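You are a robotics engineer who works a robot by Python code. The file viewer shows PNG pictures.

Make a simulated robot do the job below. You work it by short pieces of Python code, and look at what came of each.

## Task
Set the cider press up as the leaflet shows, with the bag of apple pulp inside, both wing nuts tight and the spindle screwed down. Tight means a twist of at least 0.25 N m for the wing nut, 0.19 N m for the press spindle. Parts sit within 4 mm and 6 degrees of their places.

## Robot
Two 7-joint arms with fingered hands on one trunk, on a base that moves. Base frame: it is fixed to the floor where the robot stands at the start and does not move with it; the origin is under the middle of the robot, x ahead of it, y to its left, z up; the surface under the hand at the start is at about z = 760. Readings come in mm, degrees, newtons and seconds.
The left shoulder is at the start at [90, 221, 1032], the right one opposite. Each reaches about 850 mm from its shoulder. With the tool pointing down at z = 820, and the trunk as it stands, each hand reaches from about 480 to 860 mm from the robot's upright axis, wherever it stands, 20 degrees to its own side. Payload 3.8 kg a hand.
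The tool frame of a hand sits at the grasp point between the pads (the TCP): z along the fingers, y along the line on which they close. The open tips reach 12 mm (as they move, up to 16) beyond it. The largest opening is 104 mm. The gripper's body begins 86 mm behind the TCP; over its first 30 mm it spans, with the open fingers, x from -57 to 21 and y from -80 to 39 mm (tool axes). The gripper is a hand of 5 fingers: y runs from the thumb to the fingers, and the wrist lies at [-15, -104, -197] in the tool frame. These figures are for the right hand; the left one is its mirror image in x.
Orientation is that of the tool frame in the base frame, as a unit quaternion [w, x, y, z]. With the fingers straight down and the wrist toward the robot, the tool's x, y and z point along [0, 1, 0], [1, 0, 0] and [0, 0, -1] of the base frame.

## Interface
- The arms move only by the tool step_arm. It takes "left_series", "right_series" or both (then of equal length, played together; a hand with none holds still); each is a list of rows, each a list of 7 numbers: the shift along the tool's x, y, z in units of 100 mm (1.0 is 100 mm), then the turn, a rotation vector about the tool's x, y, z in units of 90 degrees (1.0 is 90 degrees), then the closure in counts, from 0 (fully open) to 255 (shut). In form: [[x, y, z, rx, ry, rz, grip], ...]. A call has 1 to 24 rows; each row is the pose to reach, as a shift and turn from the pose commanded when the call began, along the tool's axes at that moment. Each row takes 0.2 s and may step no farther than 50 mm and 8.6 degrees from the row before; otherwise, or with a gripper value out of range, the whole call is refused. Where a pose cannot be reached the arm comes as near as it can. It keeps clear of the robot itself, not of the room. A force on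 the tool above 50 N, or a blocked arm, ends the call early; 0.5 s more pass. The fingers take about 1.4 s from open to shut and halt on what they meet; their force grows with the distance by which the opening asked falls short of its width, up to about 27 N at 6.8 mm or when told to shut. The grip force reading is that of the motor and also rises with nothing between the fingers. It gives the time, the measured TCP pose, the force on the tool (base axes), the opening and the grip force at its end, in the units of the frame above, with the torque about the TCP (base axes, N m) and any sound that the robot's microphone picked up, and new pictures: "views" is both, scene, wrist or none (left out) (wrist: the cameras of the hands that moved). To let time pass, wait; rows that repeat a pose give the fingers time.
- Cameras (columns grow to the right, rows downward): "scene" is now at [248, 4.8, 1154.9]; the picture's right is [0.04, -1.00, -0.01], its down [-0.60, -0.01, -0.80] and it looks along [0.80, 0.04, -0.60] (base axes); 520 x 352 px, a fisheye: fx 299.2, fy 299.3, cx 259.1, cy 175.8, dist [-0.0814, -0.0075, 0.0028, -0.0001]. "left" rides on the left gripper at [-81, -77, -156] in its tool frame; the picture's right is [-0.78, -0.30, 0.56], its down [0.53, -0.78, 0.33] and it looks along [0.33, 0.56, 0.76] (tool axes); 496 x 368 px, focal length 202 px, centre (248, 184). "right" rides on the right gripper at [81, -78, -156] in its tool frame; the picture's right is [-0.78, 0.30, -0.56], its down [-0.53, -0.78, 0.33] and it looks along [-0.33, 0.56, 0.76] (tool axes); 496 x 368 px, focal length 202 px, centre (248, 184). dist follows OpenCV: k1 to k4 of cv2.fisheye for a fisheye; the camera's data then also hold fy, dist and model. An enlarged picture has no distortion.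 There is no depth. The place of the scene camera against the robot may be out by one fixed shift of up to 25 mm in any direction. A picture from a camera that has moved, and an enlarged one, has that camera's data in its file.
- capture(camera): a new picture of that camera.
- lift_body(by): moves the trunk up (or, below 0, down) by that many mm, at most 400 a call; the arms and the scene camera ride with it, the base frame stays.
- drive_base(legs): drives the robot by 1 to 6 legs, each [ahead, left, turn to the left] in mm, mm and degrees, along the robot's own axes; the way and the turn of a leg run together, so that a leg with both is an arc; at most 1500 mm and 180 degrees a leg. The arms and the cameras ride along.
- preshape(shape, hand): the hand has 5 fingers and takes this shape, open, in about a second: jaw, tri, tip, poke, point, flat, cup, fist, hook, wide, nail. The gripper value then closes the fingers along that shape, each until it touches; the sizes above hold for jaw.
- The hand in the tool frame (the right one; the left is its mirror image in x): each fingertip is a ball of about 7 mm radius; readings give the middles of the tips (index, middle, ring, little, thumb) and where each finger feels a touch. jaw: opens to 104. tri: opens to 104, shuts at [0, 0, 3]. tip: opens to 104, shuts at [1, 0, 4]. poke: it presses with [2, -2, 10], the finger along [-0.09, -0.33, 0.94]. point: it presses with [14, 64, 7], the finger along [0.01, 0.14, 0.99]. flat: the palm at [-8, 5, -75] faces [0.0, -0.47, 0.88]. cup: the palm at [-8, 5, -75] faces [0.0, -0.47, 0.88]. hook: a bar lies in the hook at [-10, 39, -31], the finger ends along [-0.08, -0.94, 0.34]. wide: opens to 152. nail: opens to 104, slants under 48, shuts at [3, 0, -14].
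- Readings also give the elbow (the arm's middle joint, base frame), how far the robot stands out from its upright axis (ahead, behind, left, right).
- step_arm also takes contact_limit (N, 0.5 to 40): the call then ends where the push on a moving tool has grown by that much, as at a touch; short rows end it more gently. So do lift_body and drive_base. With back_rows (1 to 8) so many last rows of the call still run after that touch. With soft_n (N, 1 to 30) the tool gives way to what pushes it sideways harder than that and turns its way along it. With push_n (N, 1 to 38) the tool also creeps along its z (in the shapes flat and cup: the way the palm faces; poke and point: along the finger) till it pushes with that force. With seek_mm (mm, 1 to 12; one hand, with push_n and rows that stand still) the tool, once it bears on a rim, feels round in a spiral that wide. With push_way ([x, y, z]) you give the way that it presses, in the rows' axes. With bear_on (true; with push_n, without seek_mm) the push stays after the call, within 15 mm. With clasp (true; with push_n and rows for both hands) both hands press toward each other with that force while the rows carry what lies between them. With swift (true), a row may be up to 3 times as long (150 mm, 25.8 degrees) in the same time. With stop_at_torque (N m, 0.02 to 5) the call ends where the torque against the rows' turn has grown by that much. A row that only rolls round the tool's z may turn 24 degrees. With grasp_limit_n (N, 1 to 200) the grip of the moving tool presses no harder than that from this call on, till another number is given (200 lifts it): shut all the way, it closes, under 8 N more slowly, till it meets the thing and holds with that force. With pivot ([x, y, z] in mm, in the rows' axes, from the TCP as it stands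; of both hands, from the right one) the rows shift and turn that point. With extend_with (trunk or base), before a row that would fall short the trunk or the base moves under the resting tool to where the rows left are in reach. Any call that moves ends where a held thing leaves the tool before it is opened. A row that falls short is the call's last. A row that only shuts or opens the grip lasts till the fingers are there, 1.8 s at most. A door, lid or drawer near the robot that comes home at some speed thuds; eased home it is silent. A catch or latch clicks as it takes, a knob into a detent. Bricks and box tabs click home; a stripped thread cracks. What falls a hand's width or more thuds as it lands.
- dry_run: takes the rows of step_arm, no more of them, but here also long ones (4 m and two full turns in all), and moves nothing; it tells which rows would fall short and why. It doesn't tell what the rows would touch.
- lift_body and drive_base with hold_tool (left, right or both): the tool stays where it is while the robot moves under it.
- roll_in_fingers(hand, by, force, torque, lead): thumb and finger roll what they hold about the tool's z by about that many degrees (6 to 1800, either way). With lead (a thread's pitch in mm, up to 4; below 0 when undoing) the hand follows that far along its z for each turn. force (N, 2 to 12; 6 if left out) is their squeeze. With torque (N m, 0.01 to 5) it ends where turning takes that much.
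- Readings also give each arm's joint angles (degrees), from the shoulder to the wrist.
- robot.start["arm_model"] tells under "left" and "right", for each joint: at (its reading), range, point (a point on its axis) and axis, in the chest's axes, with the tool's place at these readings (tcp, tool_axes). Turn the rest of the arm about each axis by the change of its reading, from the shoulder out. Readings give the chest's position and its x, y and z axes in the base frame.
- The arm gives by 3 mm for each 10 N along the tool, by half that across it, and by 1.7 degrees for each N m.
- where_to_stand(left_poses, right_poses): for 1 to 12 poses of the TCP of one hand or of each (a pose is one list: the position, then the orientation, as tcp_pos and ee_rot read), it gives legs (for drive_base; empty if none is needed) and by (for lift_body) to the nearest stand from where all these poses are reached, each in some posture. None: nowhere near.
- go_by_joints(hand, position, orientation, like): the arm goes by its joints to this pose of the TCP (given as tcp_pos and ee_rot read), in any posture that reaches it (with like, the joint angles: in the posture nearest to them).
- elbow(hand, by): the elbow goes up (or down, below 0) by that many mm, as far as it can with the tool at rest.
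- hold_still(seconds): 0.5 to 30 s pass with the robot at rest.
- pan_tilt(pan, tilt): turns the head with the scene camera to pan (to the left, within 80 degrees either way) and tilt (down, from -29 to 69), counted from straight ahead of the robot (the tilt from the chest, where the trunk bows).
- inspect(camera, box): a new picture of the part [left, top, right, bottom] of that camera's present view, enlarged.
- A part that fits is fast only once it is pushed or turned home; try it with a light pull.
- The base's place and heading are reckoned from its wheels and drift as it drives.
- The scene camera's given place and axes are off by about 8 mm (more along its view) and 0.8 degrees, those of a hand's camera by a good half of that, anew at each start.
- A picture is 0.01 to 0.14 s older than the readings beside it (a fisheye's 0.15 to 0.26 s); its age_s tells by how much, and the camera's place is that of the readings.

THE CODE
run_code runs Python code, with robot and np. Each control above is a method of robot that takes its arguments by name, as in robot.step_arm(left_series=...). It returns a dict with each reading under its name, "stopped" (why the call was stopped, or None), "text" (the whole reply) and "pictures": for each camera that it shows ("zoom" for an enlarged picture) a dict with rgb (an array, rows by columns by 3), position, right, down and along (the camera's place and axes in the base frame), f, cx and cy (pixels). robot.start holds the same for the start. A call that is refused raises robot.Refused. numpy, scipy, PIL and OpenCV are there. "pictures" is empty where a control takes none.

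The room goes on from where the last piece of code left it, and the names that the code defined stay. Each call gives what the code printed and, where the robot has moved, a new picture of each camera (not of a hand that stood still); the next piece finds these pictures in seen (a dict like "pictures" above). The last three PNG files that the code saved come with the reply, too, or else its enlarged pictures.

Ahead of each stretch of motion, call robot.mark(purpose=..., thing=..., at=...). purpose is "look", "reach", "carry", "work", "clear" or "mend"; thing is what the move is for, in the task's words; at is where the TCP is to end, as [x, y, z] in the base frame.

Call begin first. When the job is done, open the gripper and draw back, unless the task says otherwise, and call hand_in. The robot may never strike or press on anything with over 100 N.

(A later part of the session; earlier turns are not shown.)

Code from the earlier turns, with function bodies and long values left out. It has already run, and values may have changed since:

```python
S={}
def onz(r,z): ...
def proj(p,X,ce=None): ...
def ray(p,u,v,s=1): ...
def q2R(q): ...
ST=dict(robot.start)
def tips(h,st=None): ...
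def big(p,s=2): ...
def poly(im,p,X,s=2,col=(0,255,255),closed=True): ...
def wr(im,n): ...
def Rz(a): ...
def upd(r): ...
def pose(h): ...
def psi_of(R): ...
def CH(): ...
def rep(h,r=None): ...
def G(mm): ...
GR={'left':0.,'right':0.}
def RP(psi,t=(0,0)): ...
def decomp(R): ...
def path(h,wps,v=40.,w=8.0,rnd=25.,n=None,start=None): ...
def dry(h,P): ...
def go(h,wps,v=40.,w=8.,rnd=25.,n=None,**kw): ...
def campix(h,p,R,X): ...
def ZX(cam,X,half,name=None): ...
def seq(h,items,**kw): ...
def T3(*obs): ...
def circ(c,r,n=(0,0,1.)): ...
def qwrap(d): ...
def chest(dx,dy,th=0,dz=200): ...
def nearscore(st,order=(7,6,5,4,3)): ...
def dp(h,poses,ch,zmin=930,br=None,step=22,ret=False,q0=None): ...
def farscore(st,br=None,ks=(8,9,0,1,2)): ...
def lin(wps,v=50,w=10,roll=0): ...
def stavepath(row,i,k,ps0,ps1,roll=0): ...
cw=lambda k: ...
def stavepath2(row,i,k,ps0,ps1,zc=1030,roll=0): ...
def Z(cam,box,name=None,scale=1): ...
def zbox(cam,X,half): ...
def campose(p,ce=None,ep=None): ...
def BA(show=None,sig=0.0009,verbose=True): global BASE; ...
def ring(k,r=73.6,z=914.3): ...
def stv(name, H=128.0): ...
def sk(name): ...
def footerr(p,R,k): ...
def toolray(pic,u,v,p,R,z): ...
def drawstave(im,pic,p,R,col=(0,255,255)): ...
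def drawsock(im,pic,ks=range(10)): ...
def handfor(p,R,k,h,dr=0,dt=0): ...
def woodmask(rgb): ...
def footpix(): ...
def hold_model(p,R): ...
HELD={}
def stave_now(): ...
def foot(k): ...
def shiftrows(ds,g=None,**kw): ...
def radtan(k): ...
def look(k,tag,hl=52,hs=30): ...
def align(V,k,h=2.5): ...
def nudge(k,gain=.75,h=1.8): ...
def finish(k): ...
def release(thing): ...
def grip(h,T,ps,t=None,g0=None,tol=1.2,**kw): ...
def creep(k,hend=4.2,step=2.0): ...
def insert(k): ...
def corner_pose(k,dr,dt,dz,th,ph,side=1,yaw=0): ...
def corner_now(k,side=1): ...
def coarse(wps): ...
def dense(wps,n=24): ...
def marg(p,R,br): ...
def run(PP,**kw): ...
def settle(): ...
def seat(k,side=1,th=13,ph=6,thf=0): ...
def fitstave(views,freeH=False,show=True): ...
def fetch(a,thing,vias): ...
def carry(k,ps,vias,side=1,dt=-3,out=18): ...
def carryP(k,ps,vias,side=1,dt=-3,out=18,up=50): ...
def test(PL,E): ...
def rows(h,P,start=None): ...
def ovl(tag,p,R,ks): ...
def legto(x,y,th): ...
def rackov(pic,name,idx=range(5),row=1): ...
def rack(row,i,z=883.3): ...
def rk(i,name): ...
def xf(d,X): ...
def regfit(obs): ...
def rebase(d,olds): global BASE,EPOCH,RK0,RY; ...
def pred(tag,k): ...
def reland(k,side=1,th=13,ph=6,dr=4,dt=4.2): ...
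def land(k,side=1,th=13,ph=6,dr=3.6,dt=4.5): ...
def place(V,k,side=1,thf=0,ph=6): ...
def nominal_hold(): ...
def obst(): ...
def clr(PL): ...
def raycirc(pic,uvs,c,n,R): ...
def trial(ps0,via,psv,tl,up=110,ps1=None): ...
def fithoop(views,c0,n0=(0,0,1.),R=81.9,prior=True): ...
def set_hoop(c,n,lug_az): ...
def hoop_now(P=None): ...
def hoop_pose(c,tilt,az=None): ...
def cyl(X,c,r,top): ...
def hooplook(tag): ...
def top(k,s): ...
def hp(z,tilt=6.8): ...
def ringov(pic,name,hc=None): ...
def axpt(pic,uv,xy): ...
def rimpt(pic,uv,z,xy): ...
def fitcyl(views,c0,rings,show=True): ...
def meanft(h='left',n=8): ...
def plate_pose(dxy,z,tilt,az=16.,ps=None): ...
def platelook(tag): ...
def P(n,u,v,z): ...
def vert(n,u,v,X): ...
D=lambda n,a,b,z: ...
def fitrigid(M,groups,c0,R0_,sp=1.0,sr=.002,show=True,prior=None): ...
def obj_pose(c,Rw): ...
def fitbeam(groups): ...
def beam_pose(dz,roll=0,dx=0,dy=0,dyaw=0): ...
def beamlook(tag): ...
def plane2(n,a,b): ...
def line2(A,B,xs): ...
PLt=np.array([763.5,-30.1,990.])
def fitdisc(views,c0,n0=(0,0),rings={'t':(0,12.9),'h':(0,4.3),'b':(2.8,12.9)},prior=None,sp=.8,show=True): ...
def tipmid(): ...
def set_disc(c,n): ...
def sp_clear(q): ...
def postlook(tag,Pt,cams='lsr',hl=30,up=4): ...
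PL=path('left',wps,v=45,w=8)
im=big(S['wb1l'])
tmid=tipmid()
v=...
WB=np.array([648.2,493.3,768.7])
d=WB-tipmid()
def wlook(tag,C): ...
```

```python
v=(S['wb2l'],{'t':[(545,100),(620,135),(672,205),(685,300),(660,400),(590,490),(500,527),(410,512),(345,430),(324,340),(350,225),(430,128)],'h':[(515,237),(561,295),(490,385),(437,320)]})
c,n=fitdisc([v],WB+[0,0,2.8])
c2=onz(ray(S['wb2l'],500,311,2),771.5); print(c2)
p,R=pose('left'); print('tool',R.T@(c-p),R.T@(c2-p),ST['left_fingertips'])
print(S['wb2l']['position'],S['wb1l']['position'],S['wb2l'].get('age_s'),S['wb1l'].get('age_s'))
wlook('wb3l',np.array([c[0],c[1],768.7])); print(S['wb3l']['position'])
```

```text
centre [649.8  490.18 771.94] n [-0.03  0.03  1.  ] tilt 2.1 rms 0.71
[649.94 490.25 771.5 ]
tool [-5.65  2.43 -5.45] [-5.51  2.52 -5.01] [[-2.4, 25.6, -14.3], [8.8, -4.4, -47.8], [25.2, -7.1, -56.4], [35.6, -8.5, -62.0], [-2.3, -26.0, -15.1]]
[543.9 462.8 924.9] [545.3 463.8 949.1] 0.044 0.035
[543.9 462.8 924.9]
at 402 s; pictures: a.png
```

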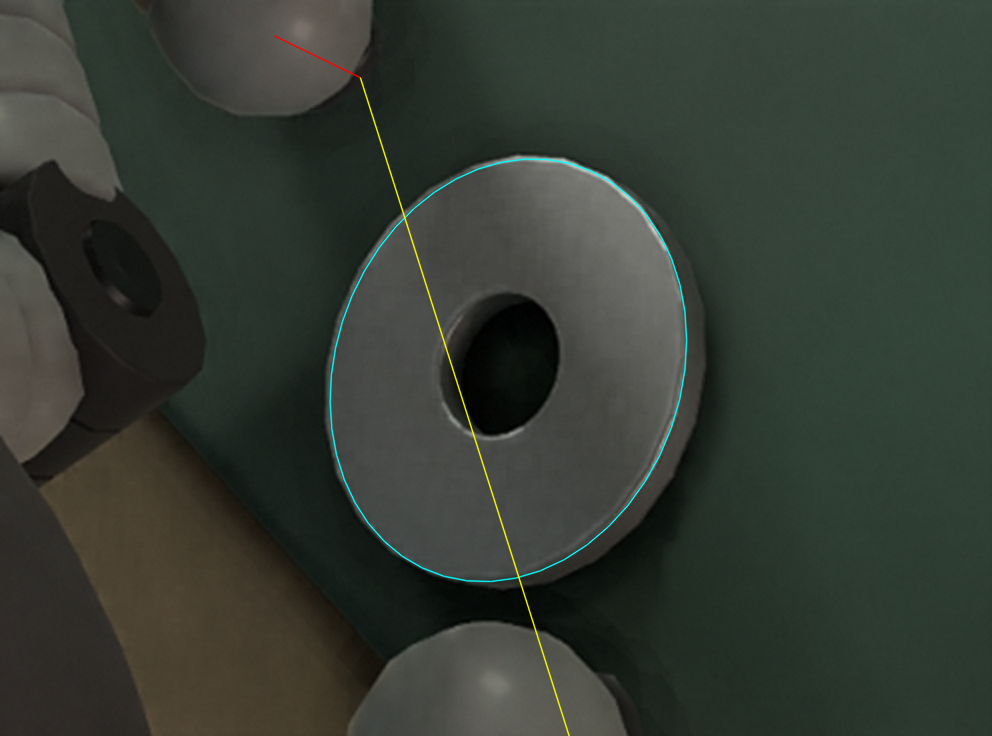

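```python
r=robot.capture(camera='left')
print([k for k in r if k!='pictures'], r['text'][:400])
pc=r['pictures']['left']; print({k:(np.round(v,4) if k!='rgb' else '') for k,v in pc.items()})
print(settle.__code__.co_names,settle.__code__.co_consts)
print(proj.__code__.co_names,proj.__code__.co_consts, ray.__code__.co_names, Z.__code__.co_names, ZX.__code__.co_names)
st=robot.start
p0=np.array(st['left_tcp_pos']);R0s=q2R(st['left_ee_rot']);pc0=st['pictures']['left']
print(R0s.T@(np.array(pc0['position'])-p0),[np.round(R0s.T@np.array(pc0[k]),4) for k in('right','down','along')])
p,R=pose('left');print(R.T@(np.array(pc['position'])-p),[np.round(R.T@np.array(pc[k]),4) for k in('right','down','along')])
```

```text
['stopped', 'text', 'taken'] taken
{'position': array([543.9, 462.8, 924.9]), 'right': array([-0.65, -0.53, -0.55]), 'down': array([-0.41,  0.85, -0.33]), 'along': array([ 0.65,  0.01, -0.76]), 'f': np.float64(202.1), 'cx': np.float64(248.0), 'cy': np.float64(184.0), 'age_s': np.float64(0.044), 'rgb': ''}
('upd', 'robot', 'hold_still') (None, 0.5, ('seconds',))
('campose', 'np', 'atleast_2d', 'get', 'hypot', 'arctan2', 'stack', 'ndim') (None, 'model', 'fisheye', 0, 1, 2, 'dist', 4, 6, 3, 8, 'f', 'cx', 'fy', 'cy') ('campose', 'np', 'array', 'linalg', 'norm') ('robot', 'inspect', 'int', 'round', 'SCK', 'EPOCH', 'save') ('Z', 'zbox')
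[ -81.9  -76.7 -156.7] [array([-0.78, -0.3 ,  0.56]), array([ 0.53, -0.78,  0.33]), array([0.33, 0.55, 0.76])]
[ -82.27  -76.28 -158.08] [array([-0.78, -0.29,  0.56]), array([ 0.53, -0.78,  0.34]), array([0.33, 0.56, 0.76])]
at 402 s; pictures: none, as the robot has not moved
```

```python
MNT=np.array([-81.,-77,-156])
def ipose(pic):
    p,R=pose('left'); return np.array(pic['position'])-R@MNT,R
def handov(pic,im):
    p,R=ipose(pic); tp=np.array(ST['left_fingertips'])
    out=[]
    for i in (0,4):
        q=p+R@tp[i]; cpos=np.array(pic['position']); n=(q-cpos)/np.linalg.norm(q-cpos)
        poly(im,pic,circ(q,7,n),col=(255,0,0)); out.append(q)
    return out
pic=ZX('left',np.array([649.8,490.2,778]),46); S['wb4l']=pic
im=big(pic); q=handov(pic,im); poly(im,pic,circ(c,12.9))
poly(im,pic,np.array([[q[0][0],q[0][1],c[2]],[q[1][0],q[1][1],c[2]]]),col=(255,255,0),closed=False)
wr(im,'a.png')
p,R=ipose(pic); print(p,R.T@(c-p))
```

```text
[650.5  494.84 768.58] [-4.38  1.71 -3.37]
at 402 s; pictures: a.png
```

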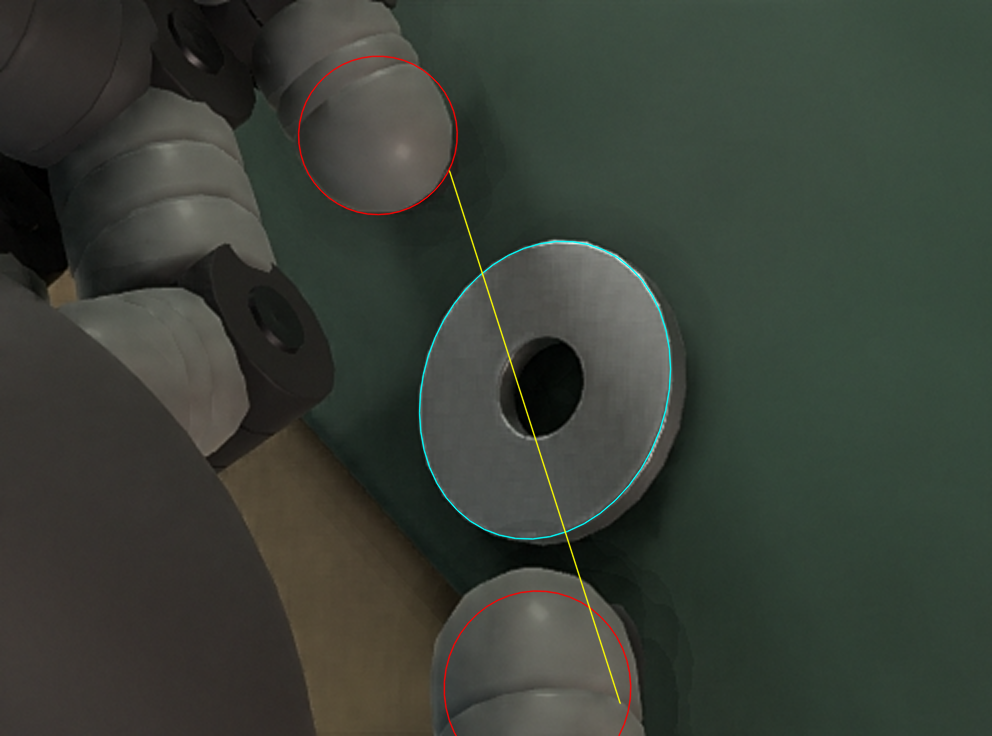

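```python
shiftrows([np.array([0,-1.2,-0.6]),np.array([0,-2.2,-1.4]),np.array([0,-2.2,-1.4])])
g=G(36)
r=upd(robot.step_arm(left_series=[[0,0,0,0,0,0,g]]*4,push_n=3)); rep('left',r)
def wfit(tag,C,half=46):
    pic=ZX('left',C+[0,0,6],half); S[tag]=pic
    im=big(pic); q=handov(pic,im); poly(im,pic,circ(C,12.9))
    poly(im,pic,np.array([[q[0][0],q[0][1],C[2]],[q[1][0],q[1][1],C[2]]]),col=(255,255,0),closed=False)
    wr(im,'a.png')
wfit('wb5l',c)
```

```text
left t 402.3 p [651.5 493.5 767.8] psi -30.0 tilt [0.26 0.02] F [-0.3, 0.5, -0.8] T [0.0, 0.01, 0.0] open 36.2 gf 0.0 q [-21.0, 37.2, 45.3, 60.1, 81.8, -66.2, -83.0] stop: None
    left joints allow a turn about the tool's z of: [40.0, -220.0] | stops so far: 1
left t 403.4 p [650.5 493.6 762.8] psi -30.0 tilt [0.1  0.06] F [0.6, -0.3, 0.9] T [-0.01, -0.02, 0.01] open 36.3 gf 0.1 q [-20.3, 37.3, 44.9, 58.9, 81.9, -66.0, -83.8] stop: None
    left_mean force: [0.02, 0.12, 0.25] | left_touch: [[-4.4, 20.6, -6.8], -, -, -, -] | right_mean force: [0.07, -0.08, -0.13] | left joints allow a turn about the tool's z of: [40.0, -210.0] | stops so far: 1
at 403 s; pictures: scene, left, a.png
```

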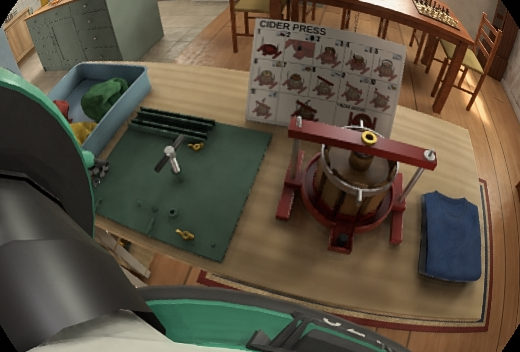

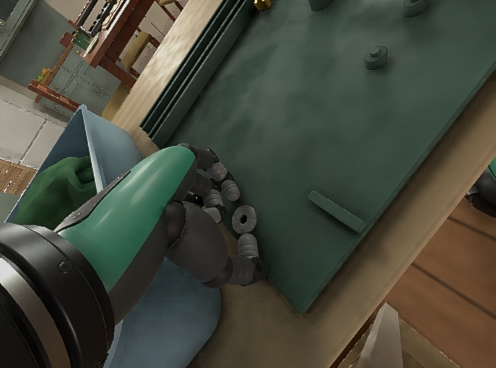

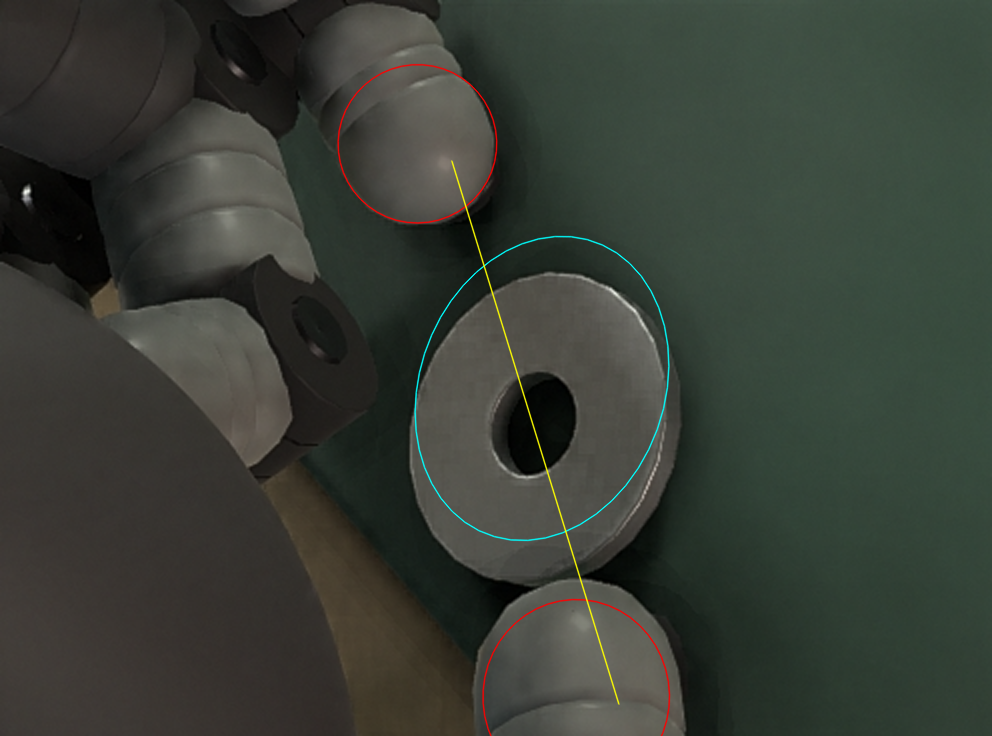

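```python
r=upd(robot.step_arm(left_series=[[0,0,0,0,0,0,255]]*3,push_n=3,grasp_limit_n=3)); GR['left']=255.; rep('left',r)
print(ST['left_fingertips'])
robot.mark(purpose='carry',thing='washer',at=[763,-30,985])
shiftrows([np.array([0,0,z]) for z in (3.,9,17,25,33)])
pic=ZX('left',tipmid(),36); S['wb6l']=pic
im=big(pic); handov(pic,im); wr(im,'a.png')
```

```text
left t 405.2 p [648.8 492.6 761.9] psi -30.0 tilt [ 0.16 -0.04] F [-0.9, 0.8, 3.4] T [-0.04, -0.01, 0.0] open 19.1 gf 3.7 q [-20.4, 37.3, 45.0, 59.0, 81.9, -66.0, -83.8] stop: None
    left_mean force: [-0.41, -0.15, 3.25] | left_touch: [[-0.1, 12.0, -7.9], -, -, -, [0.2, -13.1, -7.7]] | right_mean force: [0.08, 0.25, -0.17] | left joints allow a turn about the tool's z of: [40.0, -210.0] | stops so far: 1
[[-2.5, 15.5, -13.6], [8.3, -3.8, -51.8], [24.8, -7.0, -59.8], [35.7, -8.8, -66.0], [-3.1, -19.0, -14.6]]
left t 406.6 p [650.5 491.1 795.4] psi -30.0 tilt [0.26 0.02] F [0.2, -0.3, -0.7] T [0.02, -0.03, -0.05] open 18.1 gf 3.5 q [-24.8, 37.1, 47.9, 66.8, 81.7, -68.1, -78.3] stop: None
    left_touch: [[0.2, 10.6, -6.9], -, -, -, [1.1, -13.2, -7.5]] | left joints allow a turn about the tool's z of: [60.0, -230.0] | stops so far: 1
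at 407 s; pictures: scene, left, a.png
```

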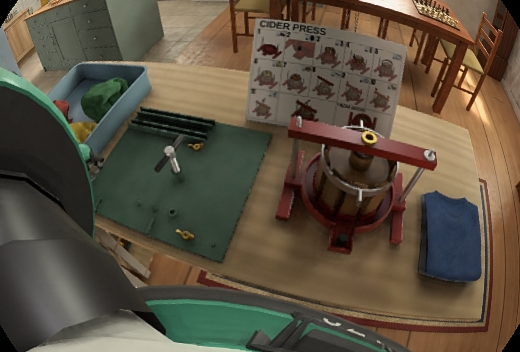

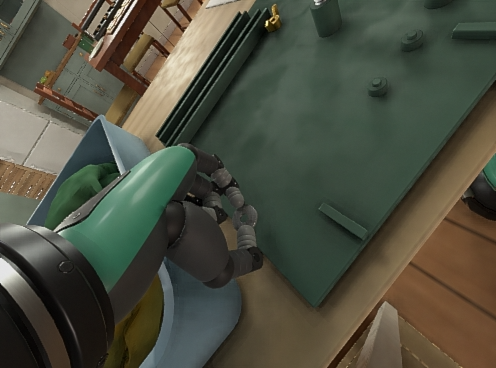

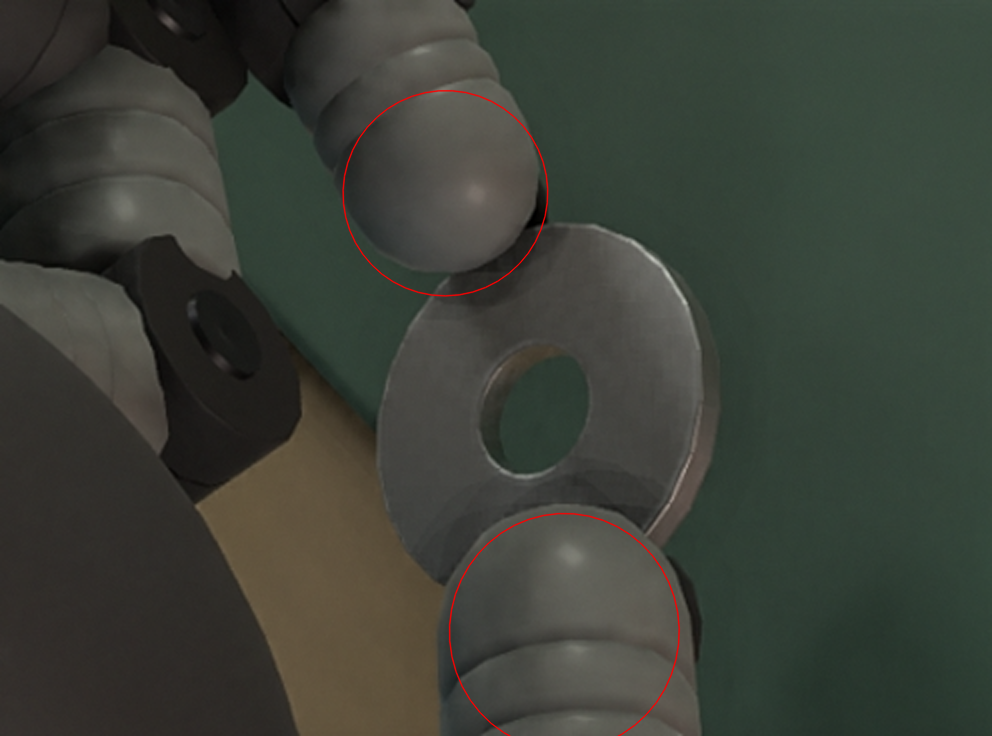

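```python
pic=S['wb6l']
v=(pic,{'t':[(575,224),(640,246),(685,300),(703,375),(692,460),(655,525),(420,312),(388,380),(377,455),(390,525),(420,565)],'h':[(545,341),(590,395),(525,477),(478,420)]})
c,n=fitdisc([v],tipmid()+[0,0,-5])
p,R=ipose(pic); print('tool',R.T@(c-p),R.T@n)
def set_in_hand(ct,nt):
    nt=nt/np.linalg.norm(nt); ex=np.array([0,1.,0]); ex=ex-nt*(ex@nt); ex/=np.linalg.norm(ex)
    HELD['p']=np.array(ct); HELD['R']=np.stack([ex,np.cross(nt,ex),nt],1)
set_in_hand(R.T@(c-p),R.T@n)
print(HELD)
q=obj_pose(PLt+[0,0,9],Rz(-55)); print(q[0],q[3],decomp(q[1]))
```

```text
centre [647.29 490.21 804.27] n [ 0.01 -0.05  1.  ] tilt 2.7 rms 0.87
tool [-2.59 -0.29 -9.19] [-0.04  0.03 -1.  ]
{'p': array([-2.59, -0.29, -9.19]), 'R': array([[ 0.  ,  1.  , -0.04],
       [ 1.  ,  0.  ,  0.03],
       [ 0.03, -0.04, -1.  ]])}
[765.65 -29.24 989.73] -55.027125801634945 (np.float64(-55.027125801634945), array([-1.51, -2.05]))
at 407 s; pictures: none, as the robot has not moved
```

```python
q=obj_pose(PLt+[0,0,9],Rz(-45)); pT=q[0]; ps,tl=decomp(q[1])
wps=[(np.array([655,470,880.]),-31,(0,0),255),(np.array([705,290,985.]),-36,(0,0),255),(np.array([750,60,1028.]),-43,tuple(tl),255),(pT+[0,4,26],ps,tuple(tl),255),(pT,ps,tuple(tl),255)]
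PL=path('left',wps,v=36,w=7)
PL=PL+[PL[-1]]
for q in PL[-6:]: print(np.round(q[0]),round(q[3]))
dry('left',PL)
run({'left':PL})
settle()
print(pose('left')[0],hoop_now()[0])
postlook('wb7',PLt)
```

```text
[ 747.   75. 1025.] -43
[ 754.   40. 1025.] -43
[ 760.    5. 1020.] -44
[ 765.  -23. 1008.] -45
[765. -29. 990.] -45
[765. -29. 990.] -45
dry left 20 every row is in reach | left fingertips at the last pose, as now bent (base frame): [[773.0, -40.0, 1004.0], [766.0, -16.0, 1043.0], [777.0, -3.0, 1050.0], [784.0, 6.0, 1056.0], [749.0, -16.0, 1005.0]]
left t 411.1 p [761.  -28.8 988.4] psi -45.2 tilt [-1.68 -1.93] F [-0.6, -0.6, -0.7] T [0.0, -0.01, -0.05] open 17.8 gf 2.5 q [19.3, 43.7, -22.0, 119.6, 47.3, -73.0, 8.9] stop: None
    left_touch: [[0.9, 11.8, -6.7], -, -, -, [1.0, -13.1, -7.1]] | left joints allow a turn about the tool's z of: [190.0, -100.0] | stops so far: 1
[760.9 -28.7 988.4] [758.89 -29.91 997.66]
at 412 s; pictures: scene, left, a.png, b.png, c.png
```

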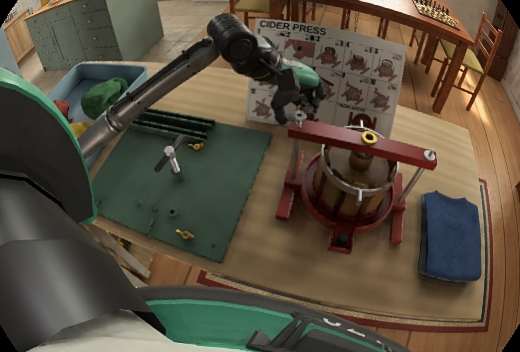

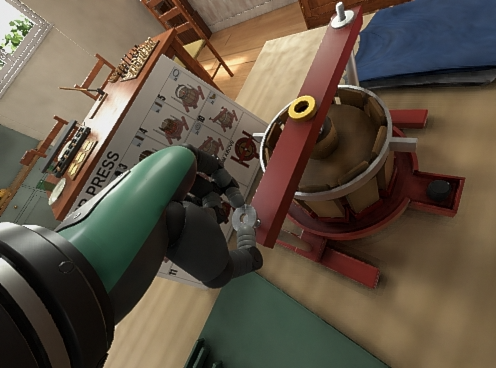

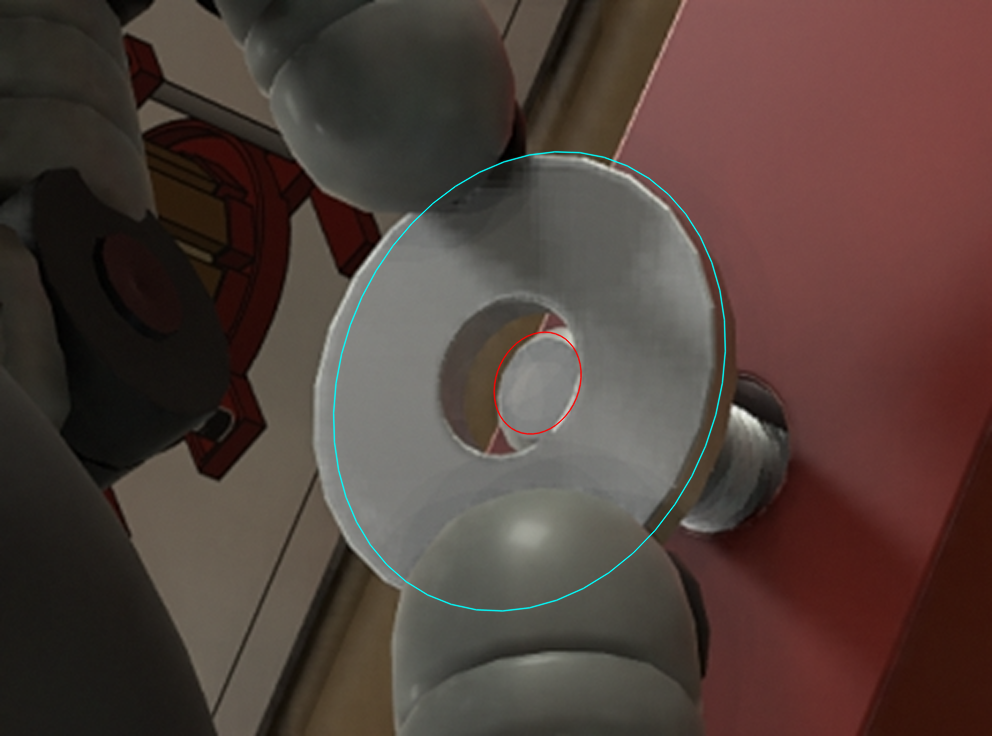

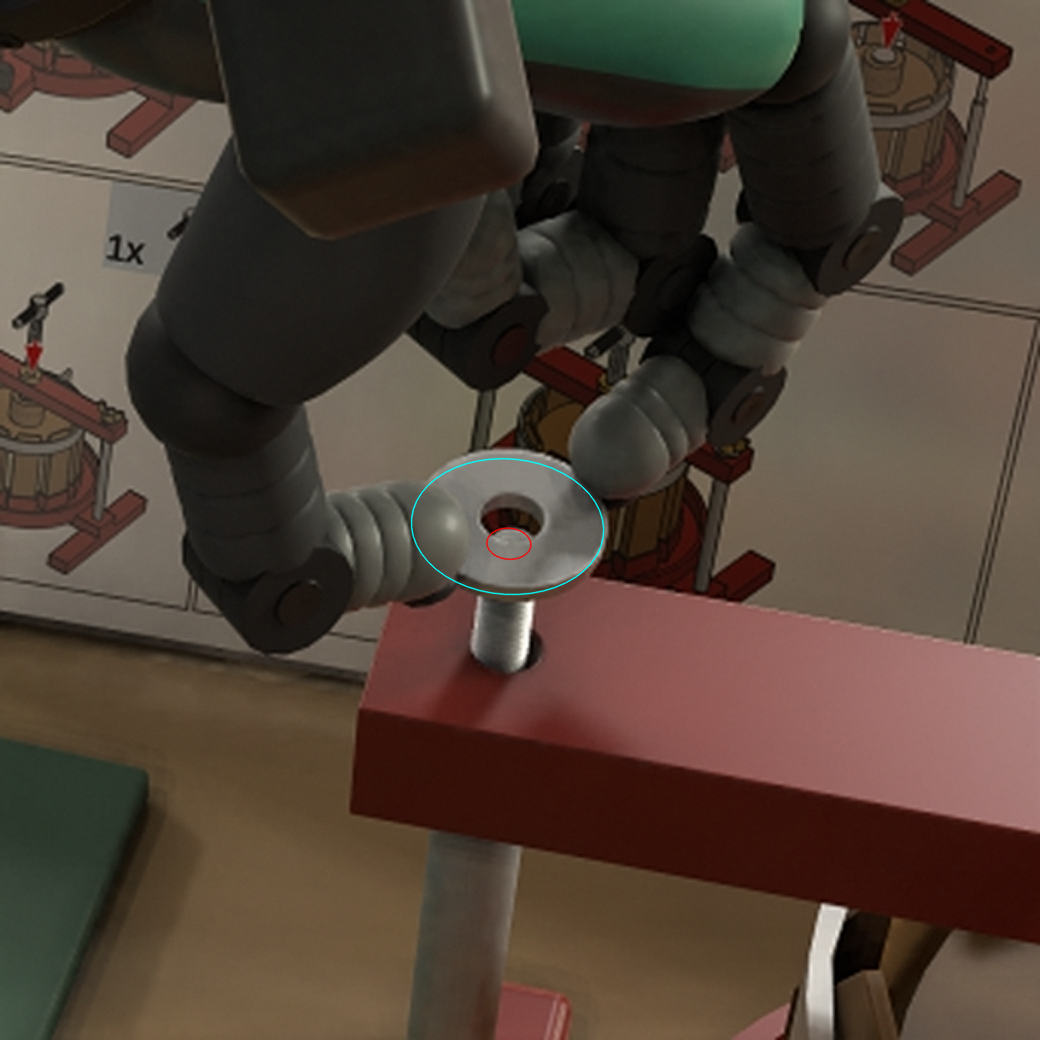

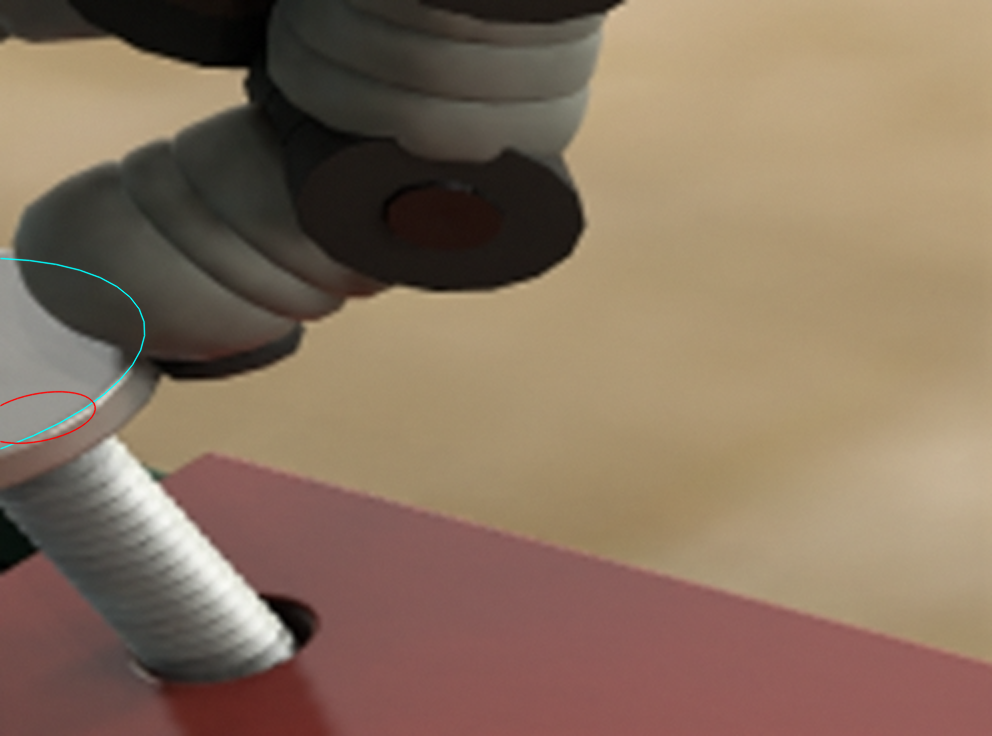

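```python
c0,Rw=hoop_now()
vl=(S['wb7l'],{'t':[(560,155),(635,180),(685,230),(714,310),(712,385),(690,465),(655,520),(410,214),(345,290),(315,380),(322,475),(350,545),(390,585)],'h':[(520,294),(577,350),(500,458),(438,390)]})
vs=(S['wb7s'],{'t':[(510,449),(570,467),(605,520),(585,570),(520,592),(440,467)],'h':[(513,492),(546,516),(513,539),(480,515)]})
vr=(S['wb7r'],{'t':[(3,250),(125,372),(95,405),(40,436),(3,452)],'b':[(158,385),(110,437),(3,487)]})
fitdisc([vl],c0); fitdisc([vl,vs],c0); c,n=fitdisc([vl,vs,vr],c0)
for nm,uvs in(('wb7l',[(537,385),(730,462)]),('wb7r',[(58,465),(135,555),(222,650)]),('wb7s',[(504,610),(500,650)])):
    pic=S[nm]
    print(nm,[np.round(np.array(proj(pic,np.array([PLt[0],PLt[1],z])))*2,0) for z in (990,985,978,970)],uvs)
print(c-PLt)
```

```text
centre [759.14 -29.53 998.47] n [-0.04 -0.03  1.  ] tilt 2.9 rms 1.14
centre [759.34 -29.79 998.43] n [-0.04 -0.04  1.  ] tilt 3.2 rms 1.01
centre [759.27 -29.76 998.44] n [-0.04 -0.04  1.  ] tilt 3.3 rms 0.96
wb7l [array([537., 383.]), array([583., 404.]), array([645., 432.]), array([712., 463.])] [(537, 385), (730, 462)]
wb7r [array([ 39., 417.]), array([ 88., 471.]), array([155., 545.]), array([230., 628.])] [(58, 465), (135, 555), (222, 650)]
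wb7s [array([509., 544.]), array([506., 570.]), array([501., 607.]), array([496., 647.])] [(504, 610), (500, 650)]
[-4.23  0.34  8.44]
at 412 s; pictures: none, as the robot has not moved
```

```python
def mv(ds,rv=None,g=None,pivot=None,h='left',**kw):
    "cumulative base-frame shifts ds (of pivot point), cumulative base-frame rotvecs rv (deg)"
    p,R=pose(h); n=len(ds); rws=[]
    gs=[GR[h]]*n if g is None else (list(g) if isinstance(g,(list,tuple,np.ndarray)) else [g]*n)
    for i,d in enumerate(ds):
        r_=np.zeros(3) if rv is None else R.T@np.array(rv[i],float)/90
        rws.append([*map(float,R.T@np.array(d,float)/100),*map(float,r_),float(gs[i])])
    if pivot is not None: kw['pivot']=[float(a) for a in pivot]
    r=upd(robot.step_arm(**{h+'_series':rws},**kw)); GR[h]=gs[-1]; rep(h,r); return r
ax=np.degrees(np.cross(n,[0,0,1.])); print(ax)
d=np.array([3.7,-0.3,-2.8])
mv([d*.4,d*.8,d,d],rv=[ax*.4,ax*.8,ax,ax],pivot=HELD['p'])
settle()
postlook('wb8',PLt)
```

```text
[-2.36  2.26  0.  ]
left t 412.6 p [766.  -28.7 984.2] psi -44.8 tilt [-2.06 -5.2 ] F [-0.7, -1.0, 0.5] T [0.0, -0.01, 0.0] open 17.8 gf 2.6 q [19.0, 43.3, -20.8, 117.1, 50.8, -71.7, 7.4] stop: None
    left_touch: [[1.6, 11.4, -7.2], -, -, -, [0.9, -12.9, -6.9]] | left joints allow a turn about the tool's z of: [180.0, -80.0] | stops so far: 1
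at 413 s; pictures: scene, left, a.png, b.png, c.png
```

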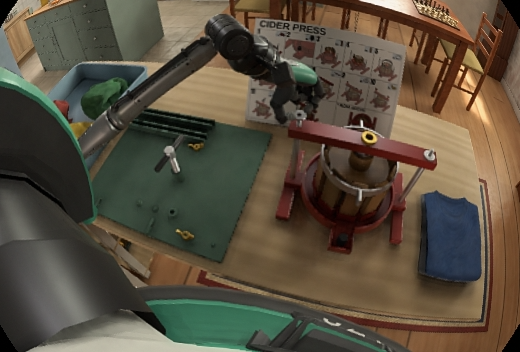

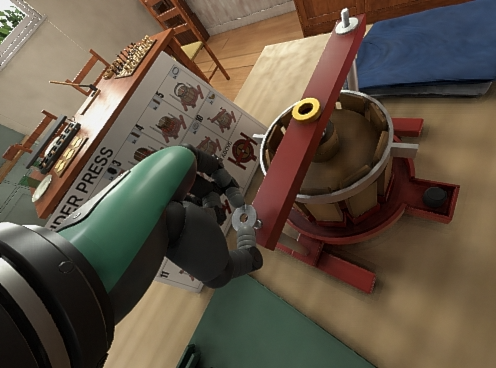

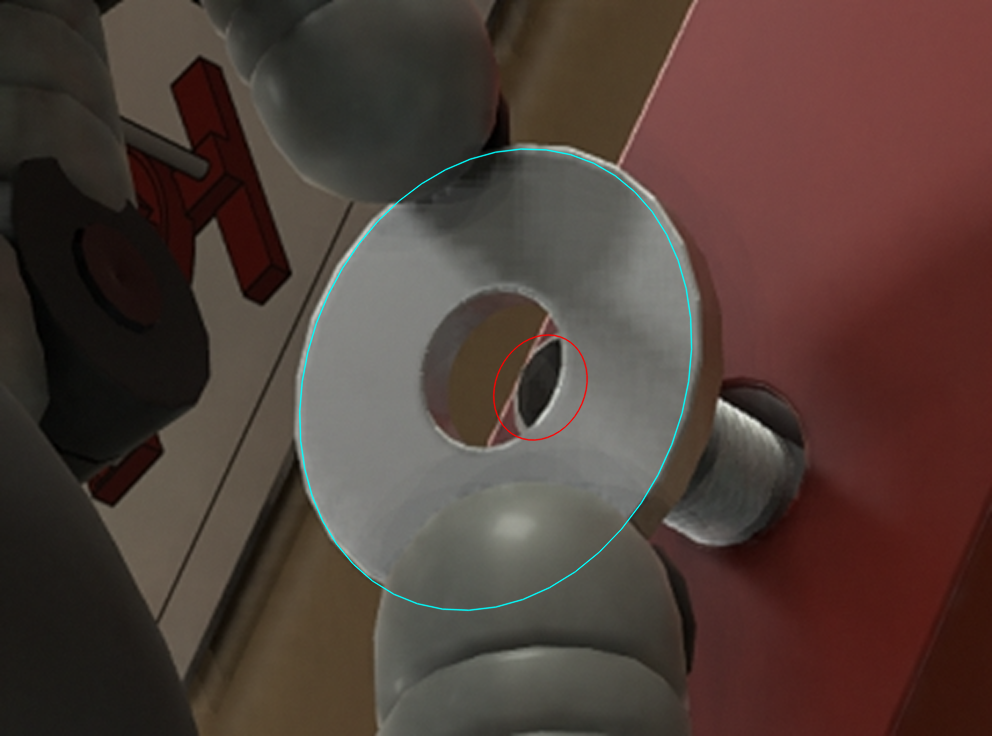

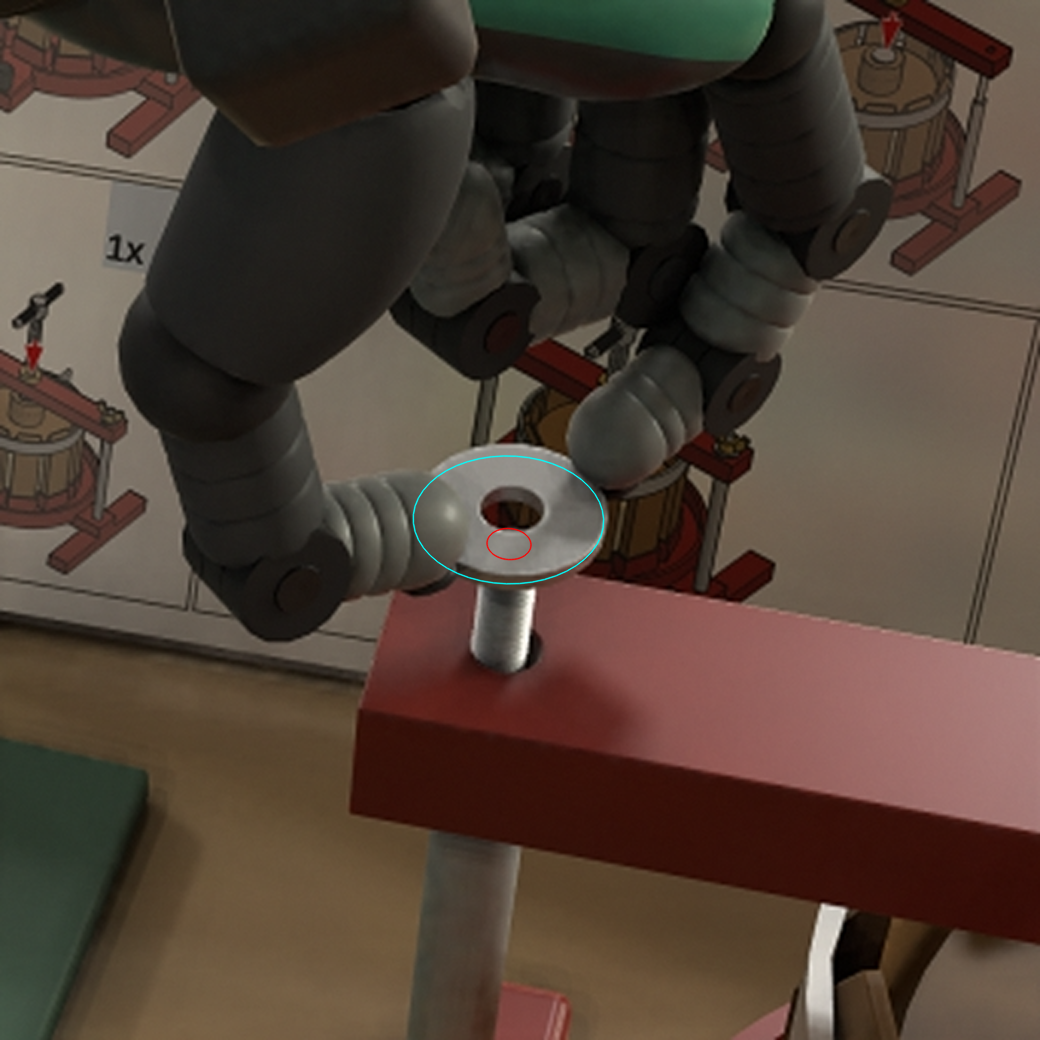

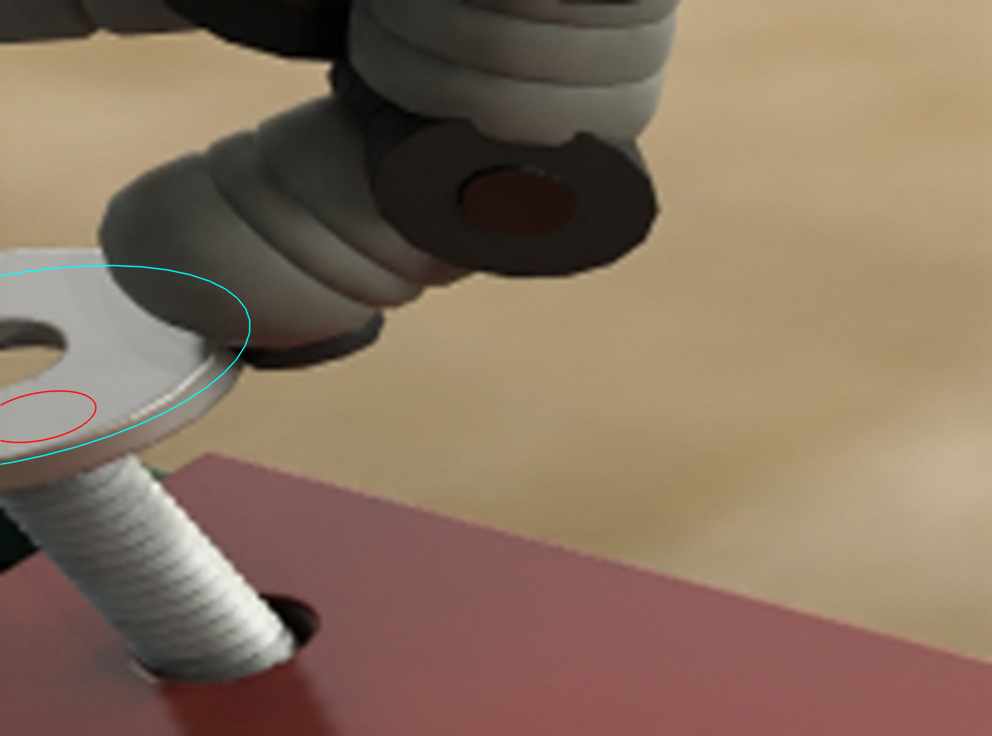

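```python
def sh(v,du): return (v[0],{k:[(a-du[0],b-du[1]) for a,b in pts] for k,pts in v[1].items()})
c0,Rw=hoop_now()
vl=(S['wb8l'],{'t':[(540,146),(620,166),(680,235),(700,310),(695,390),(670,465),(635,520),(395,203),(330,272),(298,370),(300,460),(328,530),(372,580)],'h':[(503,286),(563,345),(483,450),(422,380)]})
vs=(S['wb8s'],{'t':[(510,444),(568,461),(604,515),(580,560),(515,578),(440,462)],'h':[(512,486),(545,508),(512,531),(480,508)]})
vr=(S['wb8r'],{'t':[(3,252),(60,248),(210,360),(175,395),(120,425),(50,447),(3,457)],'b':[(238,375),(200,415),(130,452),(3,490)],'h':[(66,343),(20,319),(20,380)]})
for nm in('wb8l','wb8r','wb8s'):
    print(nm,[np.round(np.array(proj(S[nm],np.array([PLt[0],PLt[1],z])))*2,0) for z in (990,985,978,968.5)])
fitdisc([vl],c0); fitdisc([vl,vs,vr],c0)
c,n=fitdisc([sh(vl,(15,2)),sh(vs,(3,0)),sh(vr,(-15,13))],c0); print(c-PLt)
```

```text
wb8l [array([540., 387.]), array([584., 411.]), array([642., 444.]), array([716., 485.])]
wb8r [array([ 39., 417.]), array([ 88., 471.]), array([155., 545.]), array([244., 642.])]
wb8s [array([509., 544.]), array([506., 570.]), array([501., 607.]), array([495., 655.])]
centre [763.03 -29.65 995.66] n [0.01 0.01 1.  ] tilt 0.8 rms 1.12
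centre [763.54 -29.67 995.46] n [0. 0. 1.] tilt 0.3 rms 1.14
centre [764.01 -29.37 995.72] n [0. 0. 1.] tilt 0.1 rms 1.13
[0.51 0.73 5.72]
at 413 s; pictures: none, as the robot has not moved
```

```python
ds=[np.array([-0.3,-0.5,-z]) for z in (1.2,2.4,3.5,4.6,6,8,10.5,13.5,16.5,19,20.5)]
mv(ds,contact_limit=2.0)
postlook('wb9',PLt,cams='ls',up=-8)
```

```text
left t 414.8 p [765.5 -29.5 982.9] psi -44.9 tilt [-1.96 -5.16] F [0.3, 0.0, -0.3] T [0.01, 0.03, -0.01] open 17.8 gf 2.9 q [18.8, 43.3, -21.0, 117.0, 50.5, -71.4, 7.4] stop: stopped in row 6 (left hand): the force on the tool changed by as much as was asked; the commanded pose now lies on the row's line, as far along as the tool got
    left_touch: [[1.4, 12.0, -8.2], -, -, -, [1.4, -13.0, -7.0]] | left joints allow a turn about the tool's z of: [180.0, -80.0] | stops so far: 1 | stopped in row 6 (left hand): the force on the tool changed by as much as was asked; the commanded pose now lies on the row's line, as far along as the tool got
at 415 s; pictures: scene, a.png, b.png
```

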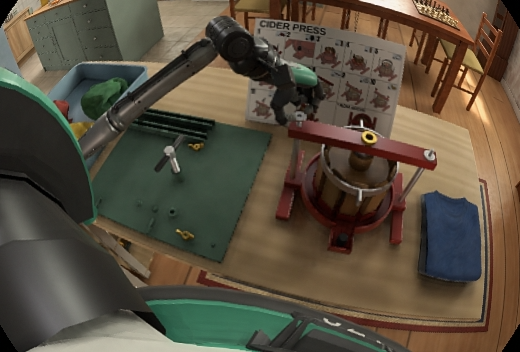

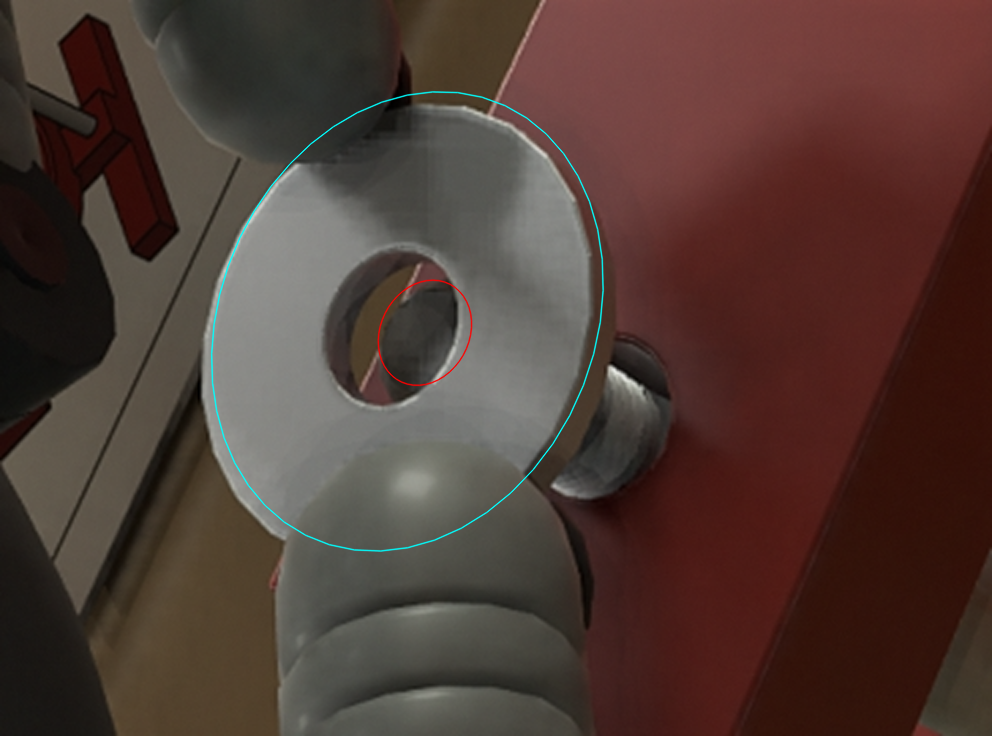

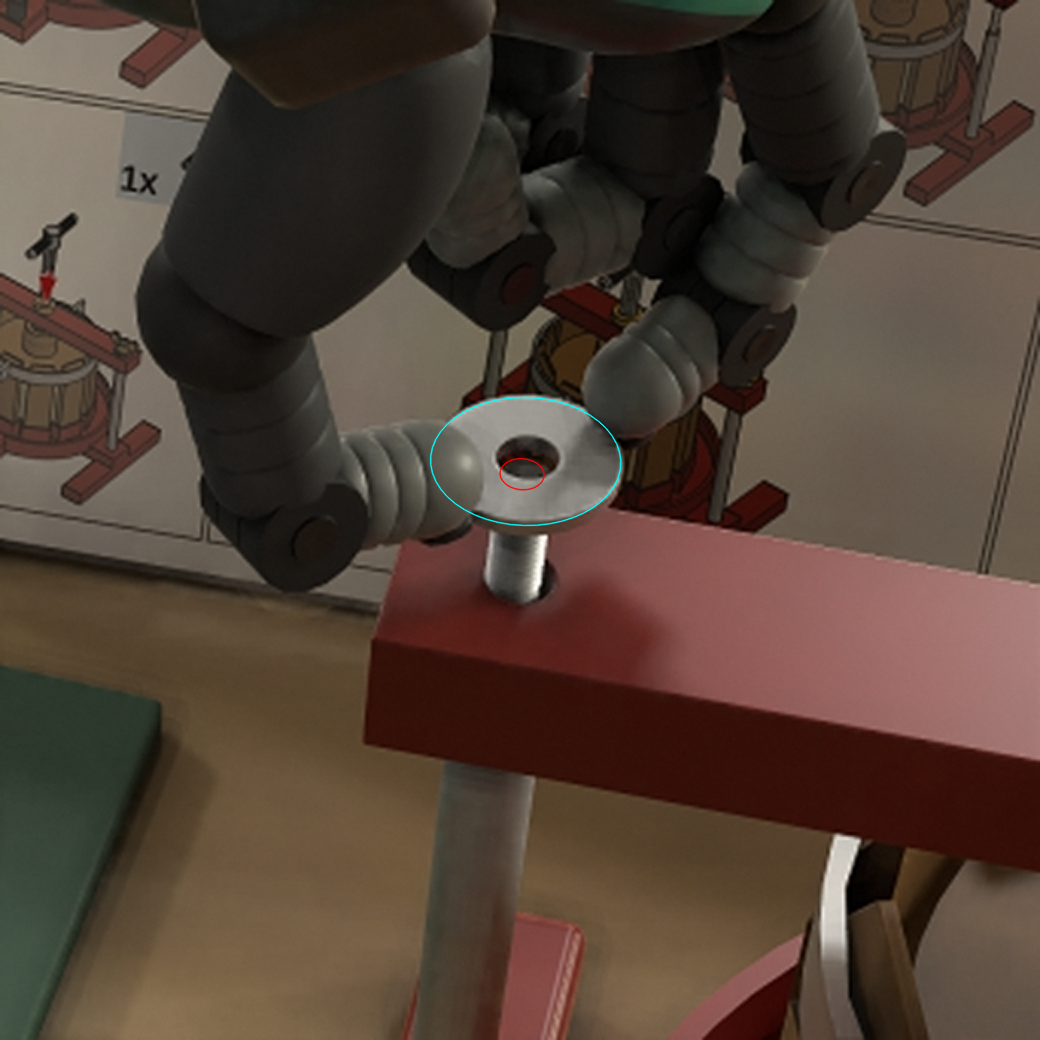

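```python
settle(); print(ST['left_mean force'],ST['left_tcp_pos'])
S['wb10l']=ZX('left',PLt+[0,0,1],18); S['wb10r']=ZX('right',PLt+[3,0,-3],25); S['wb10s']=ZX('scene',PLt+[0,0,-3],20)
wr(big(S['wb10l']),'a.png'); wr(big(S['wb10r']),'b.png'); wr(big(S['wb10s']),'c.png')
for nm in('wb10l','wb10r','wb10s'):
    print(nm,[np.round(np.array(proj(S[nm],np.array([PLt[0],PLt[1],z])))*2,0) for z in (990,985,978,968.5)])
```

```text
[-0.22, 0.28, -0.14] [765.7, -29.5, 982.9]
wb10l [array([516., 378.]), array([590., 420.]), array([690., 475.]), array([815., 546.])]
wb10r [array([ 27., 362.]), array([ 61., 399.]), array([106., 449.]), array([167., 516.])]
wb10s [array([517., 508.]), array([514., 534.]), array([509., 571.]), array([503., 619.])]
at 415 s; pictures: scene, a.png, b.png, c.png
```

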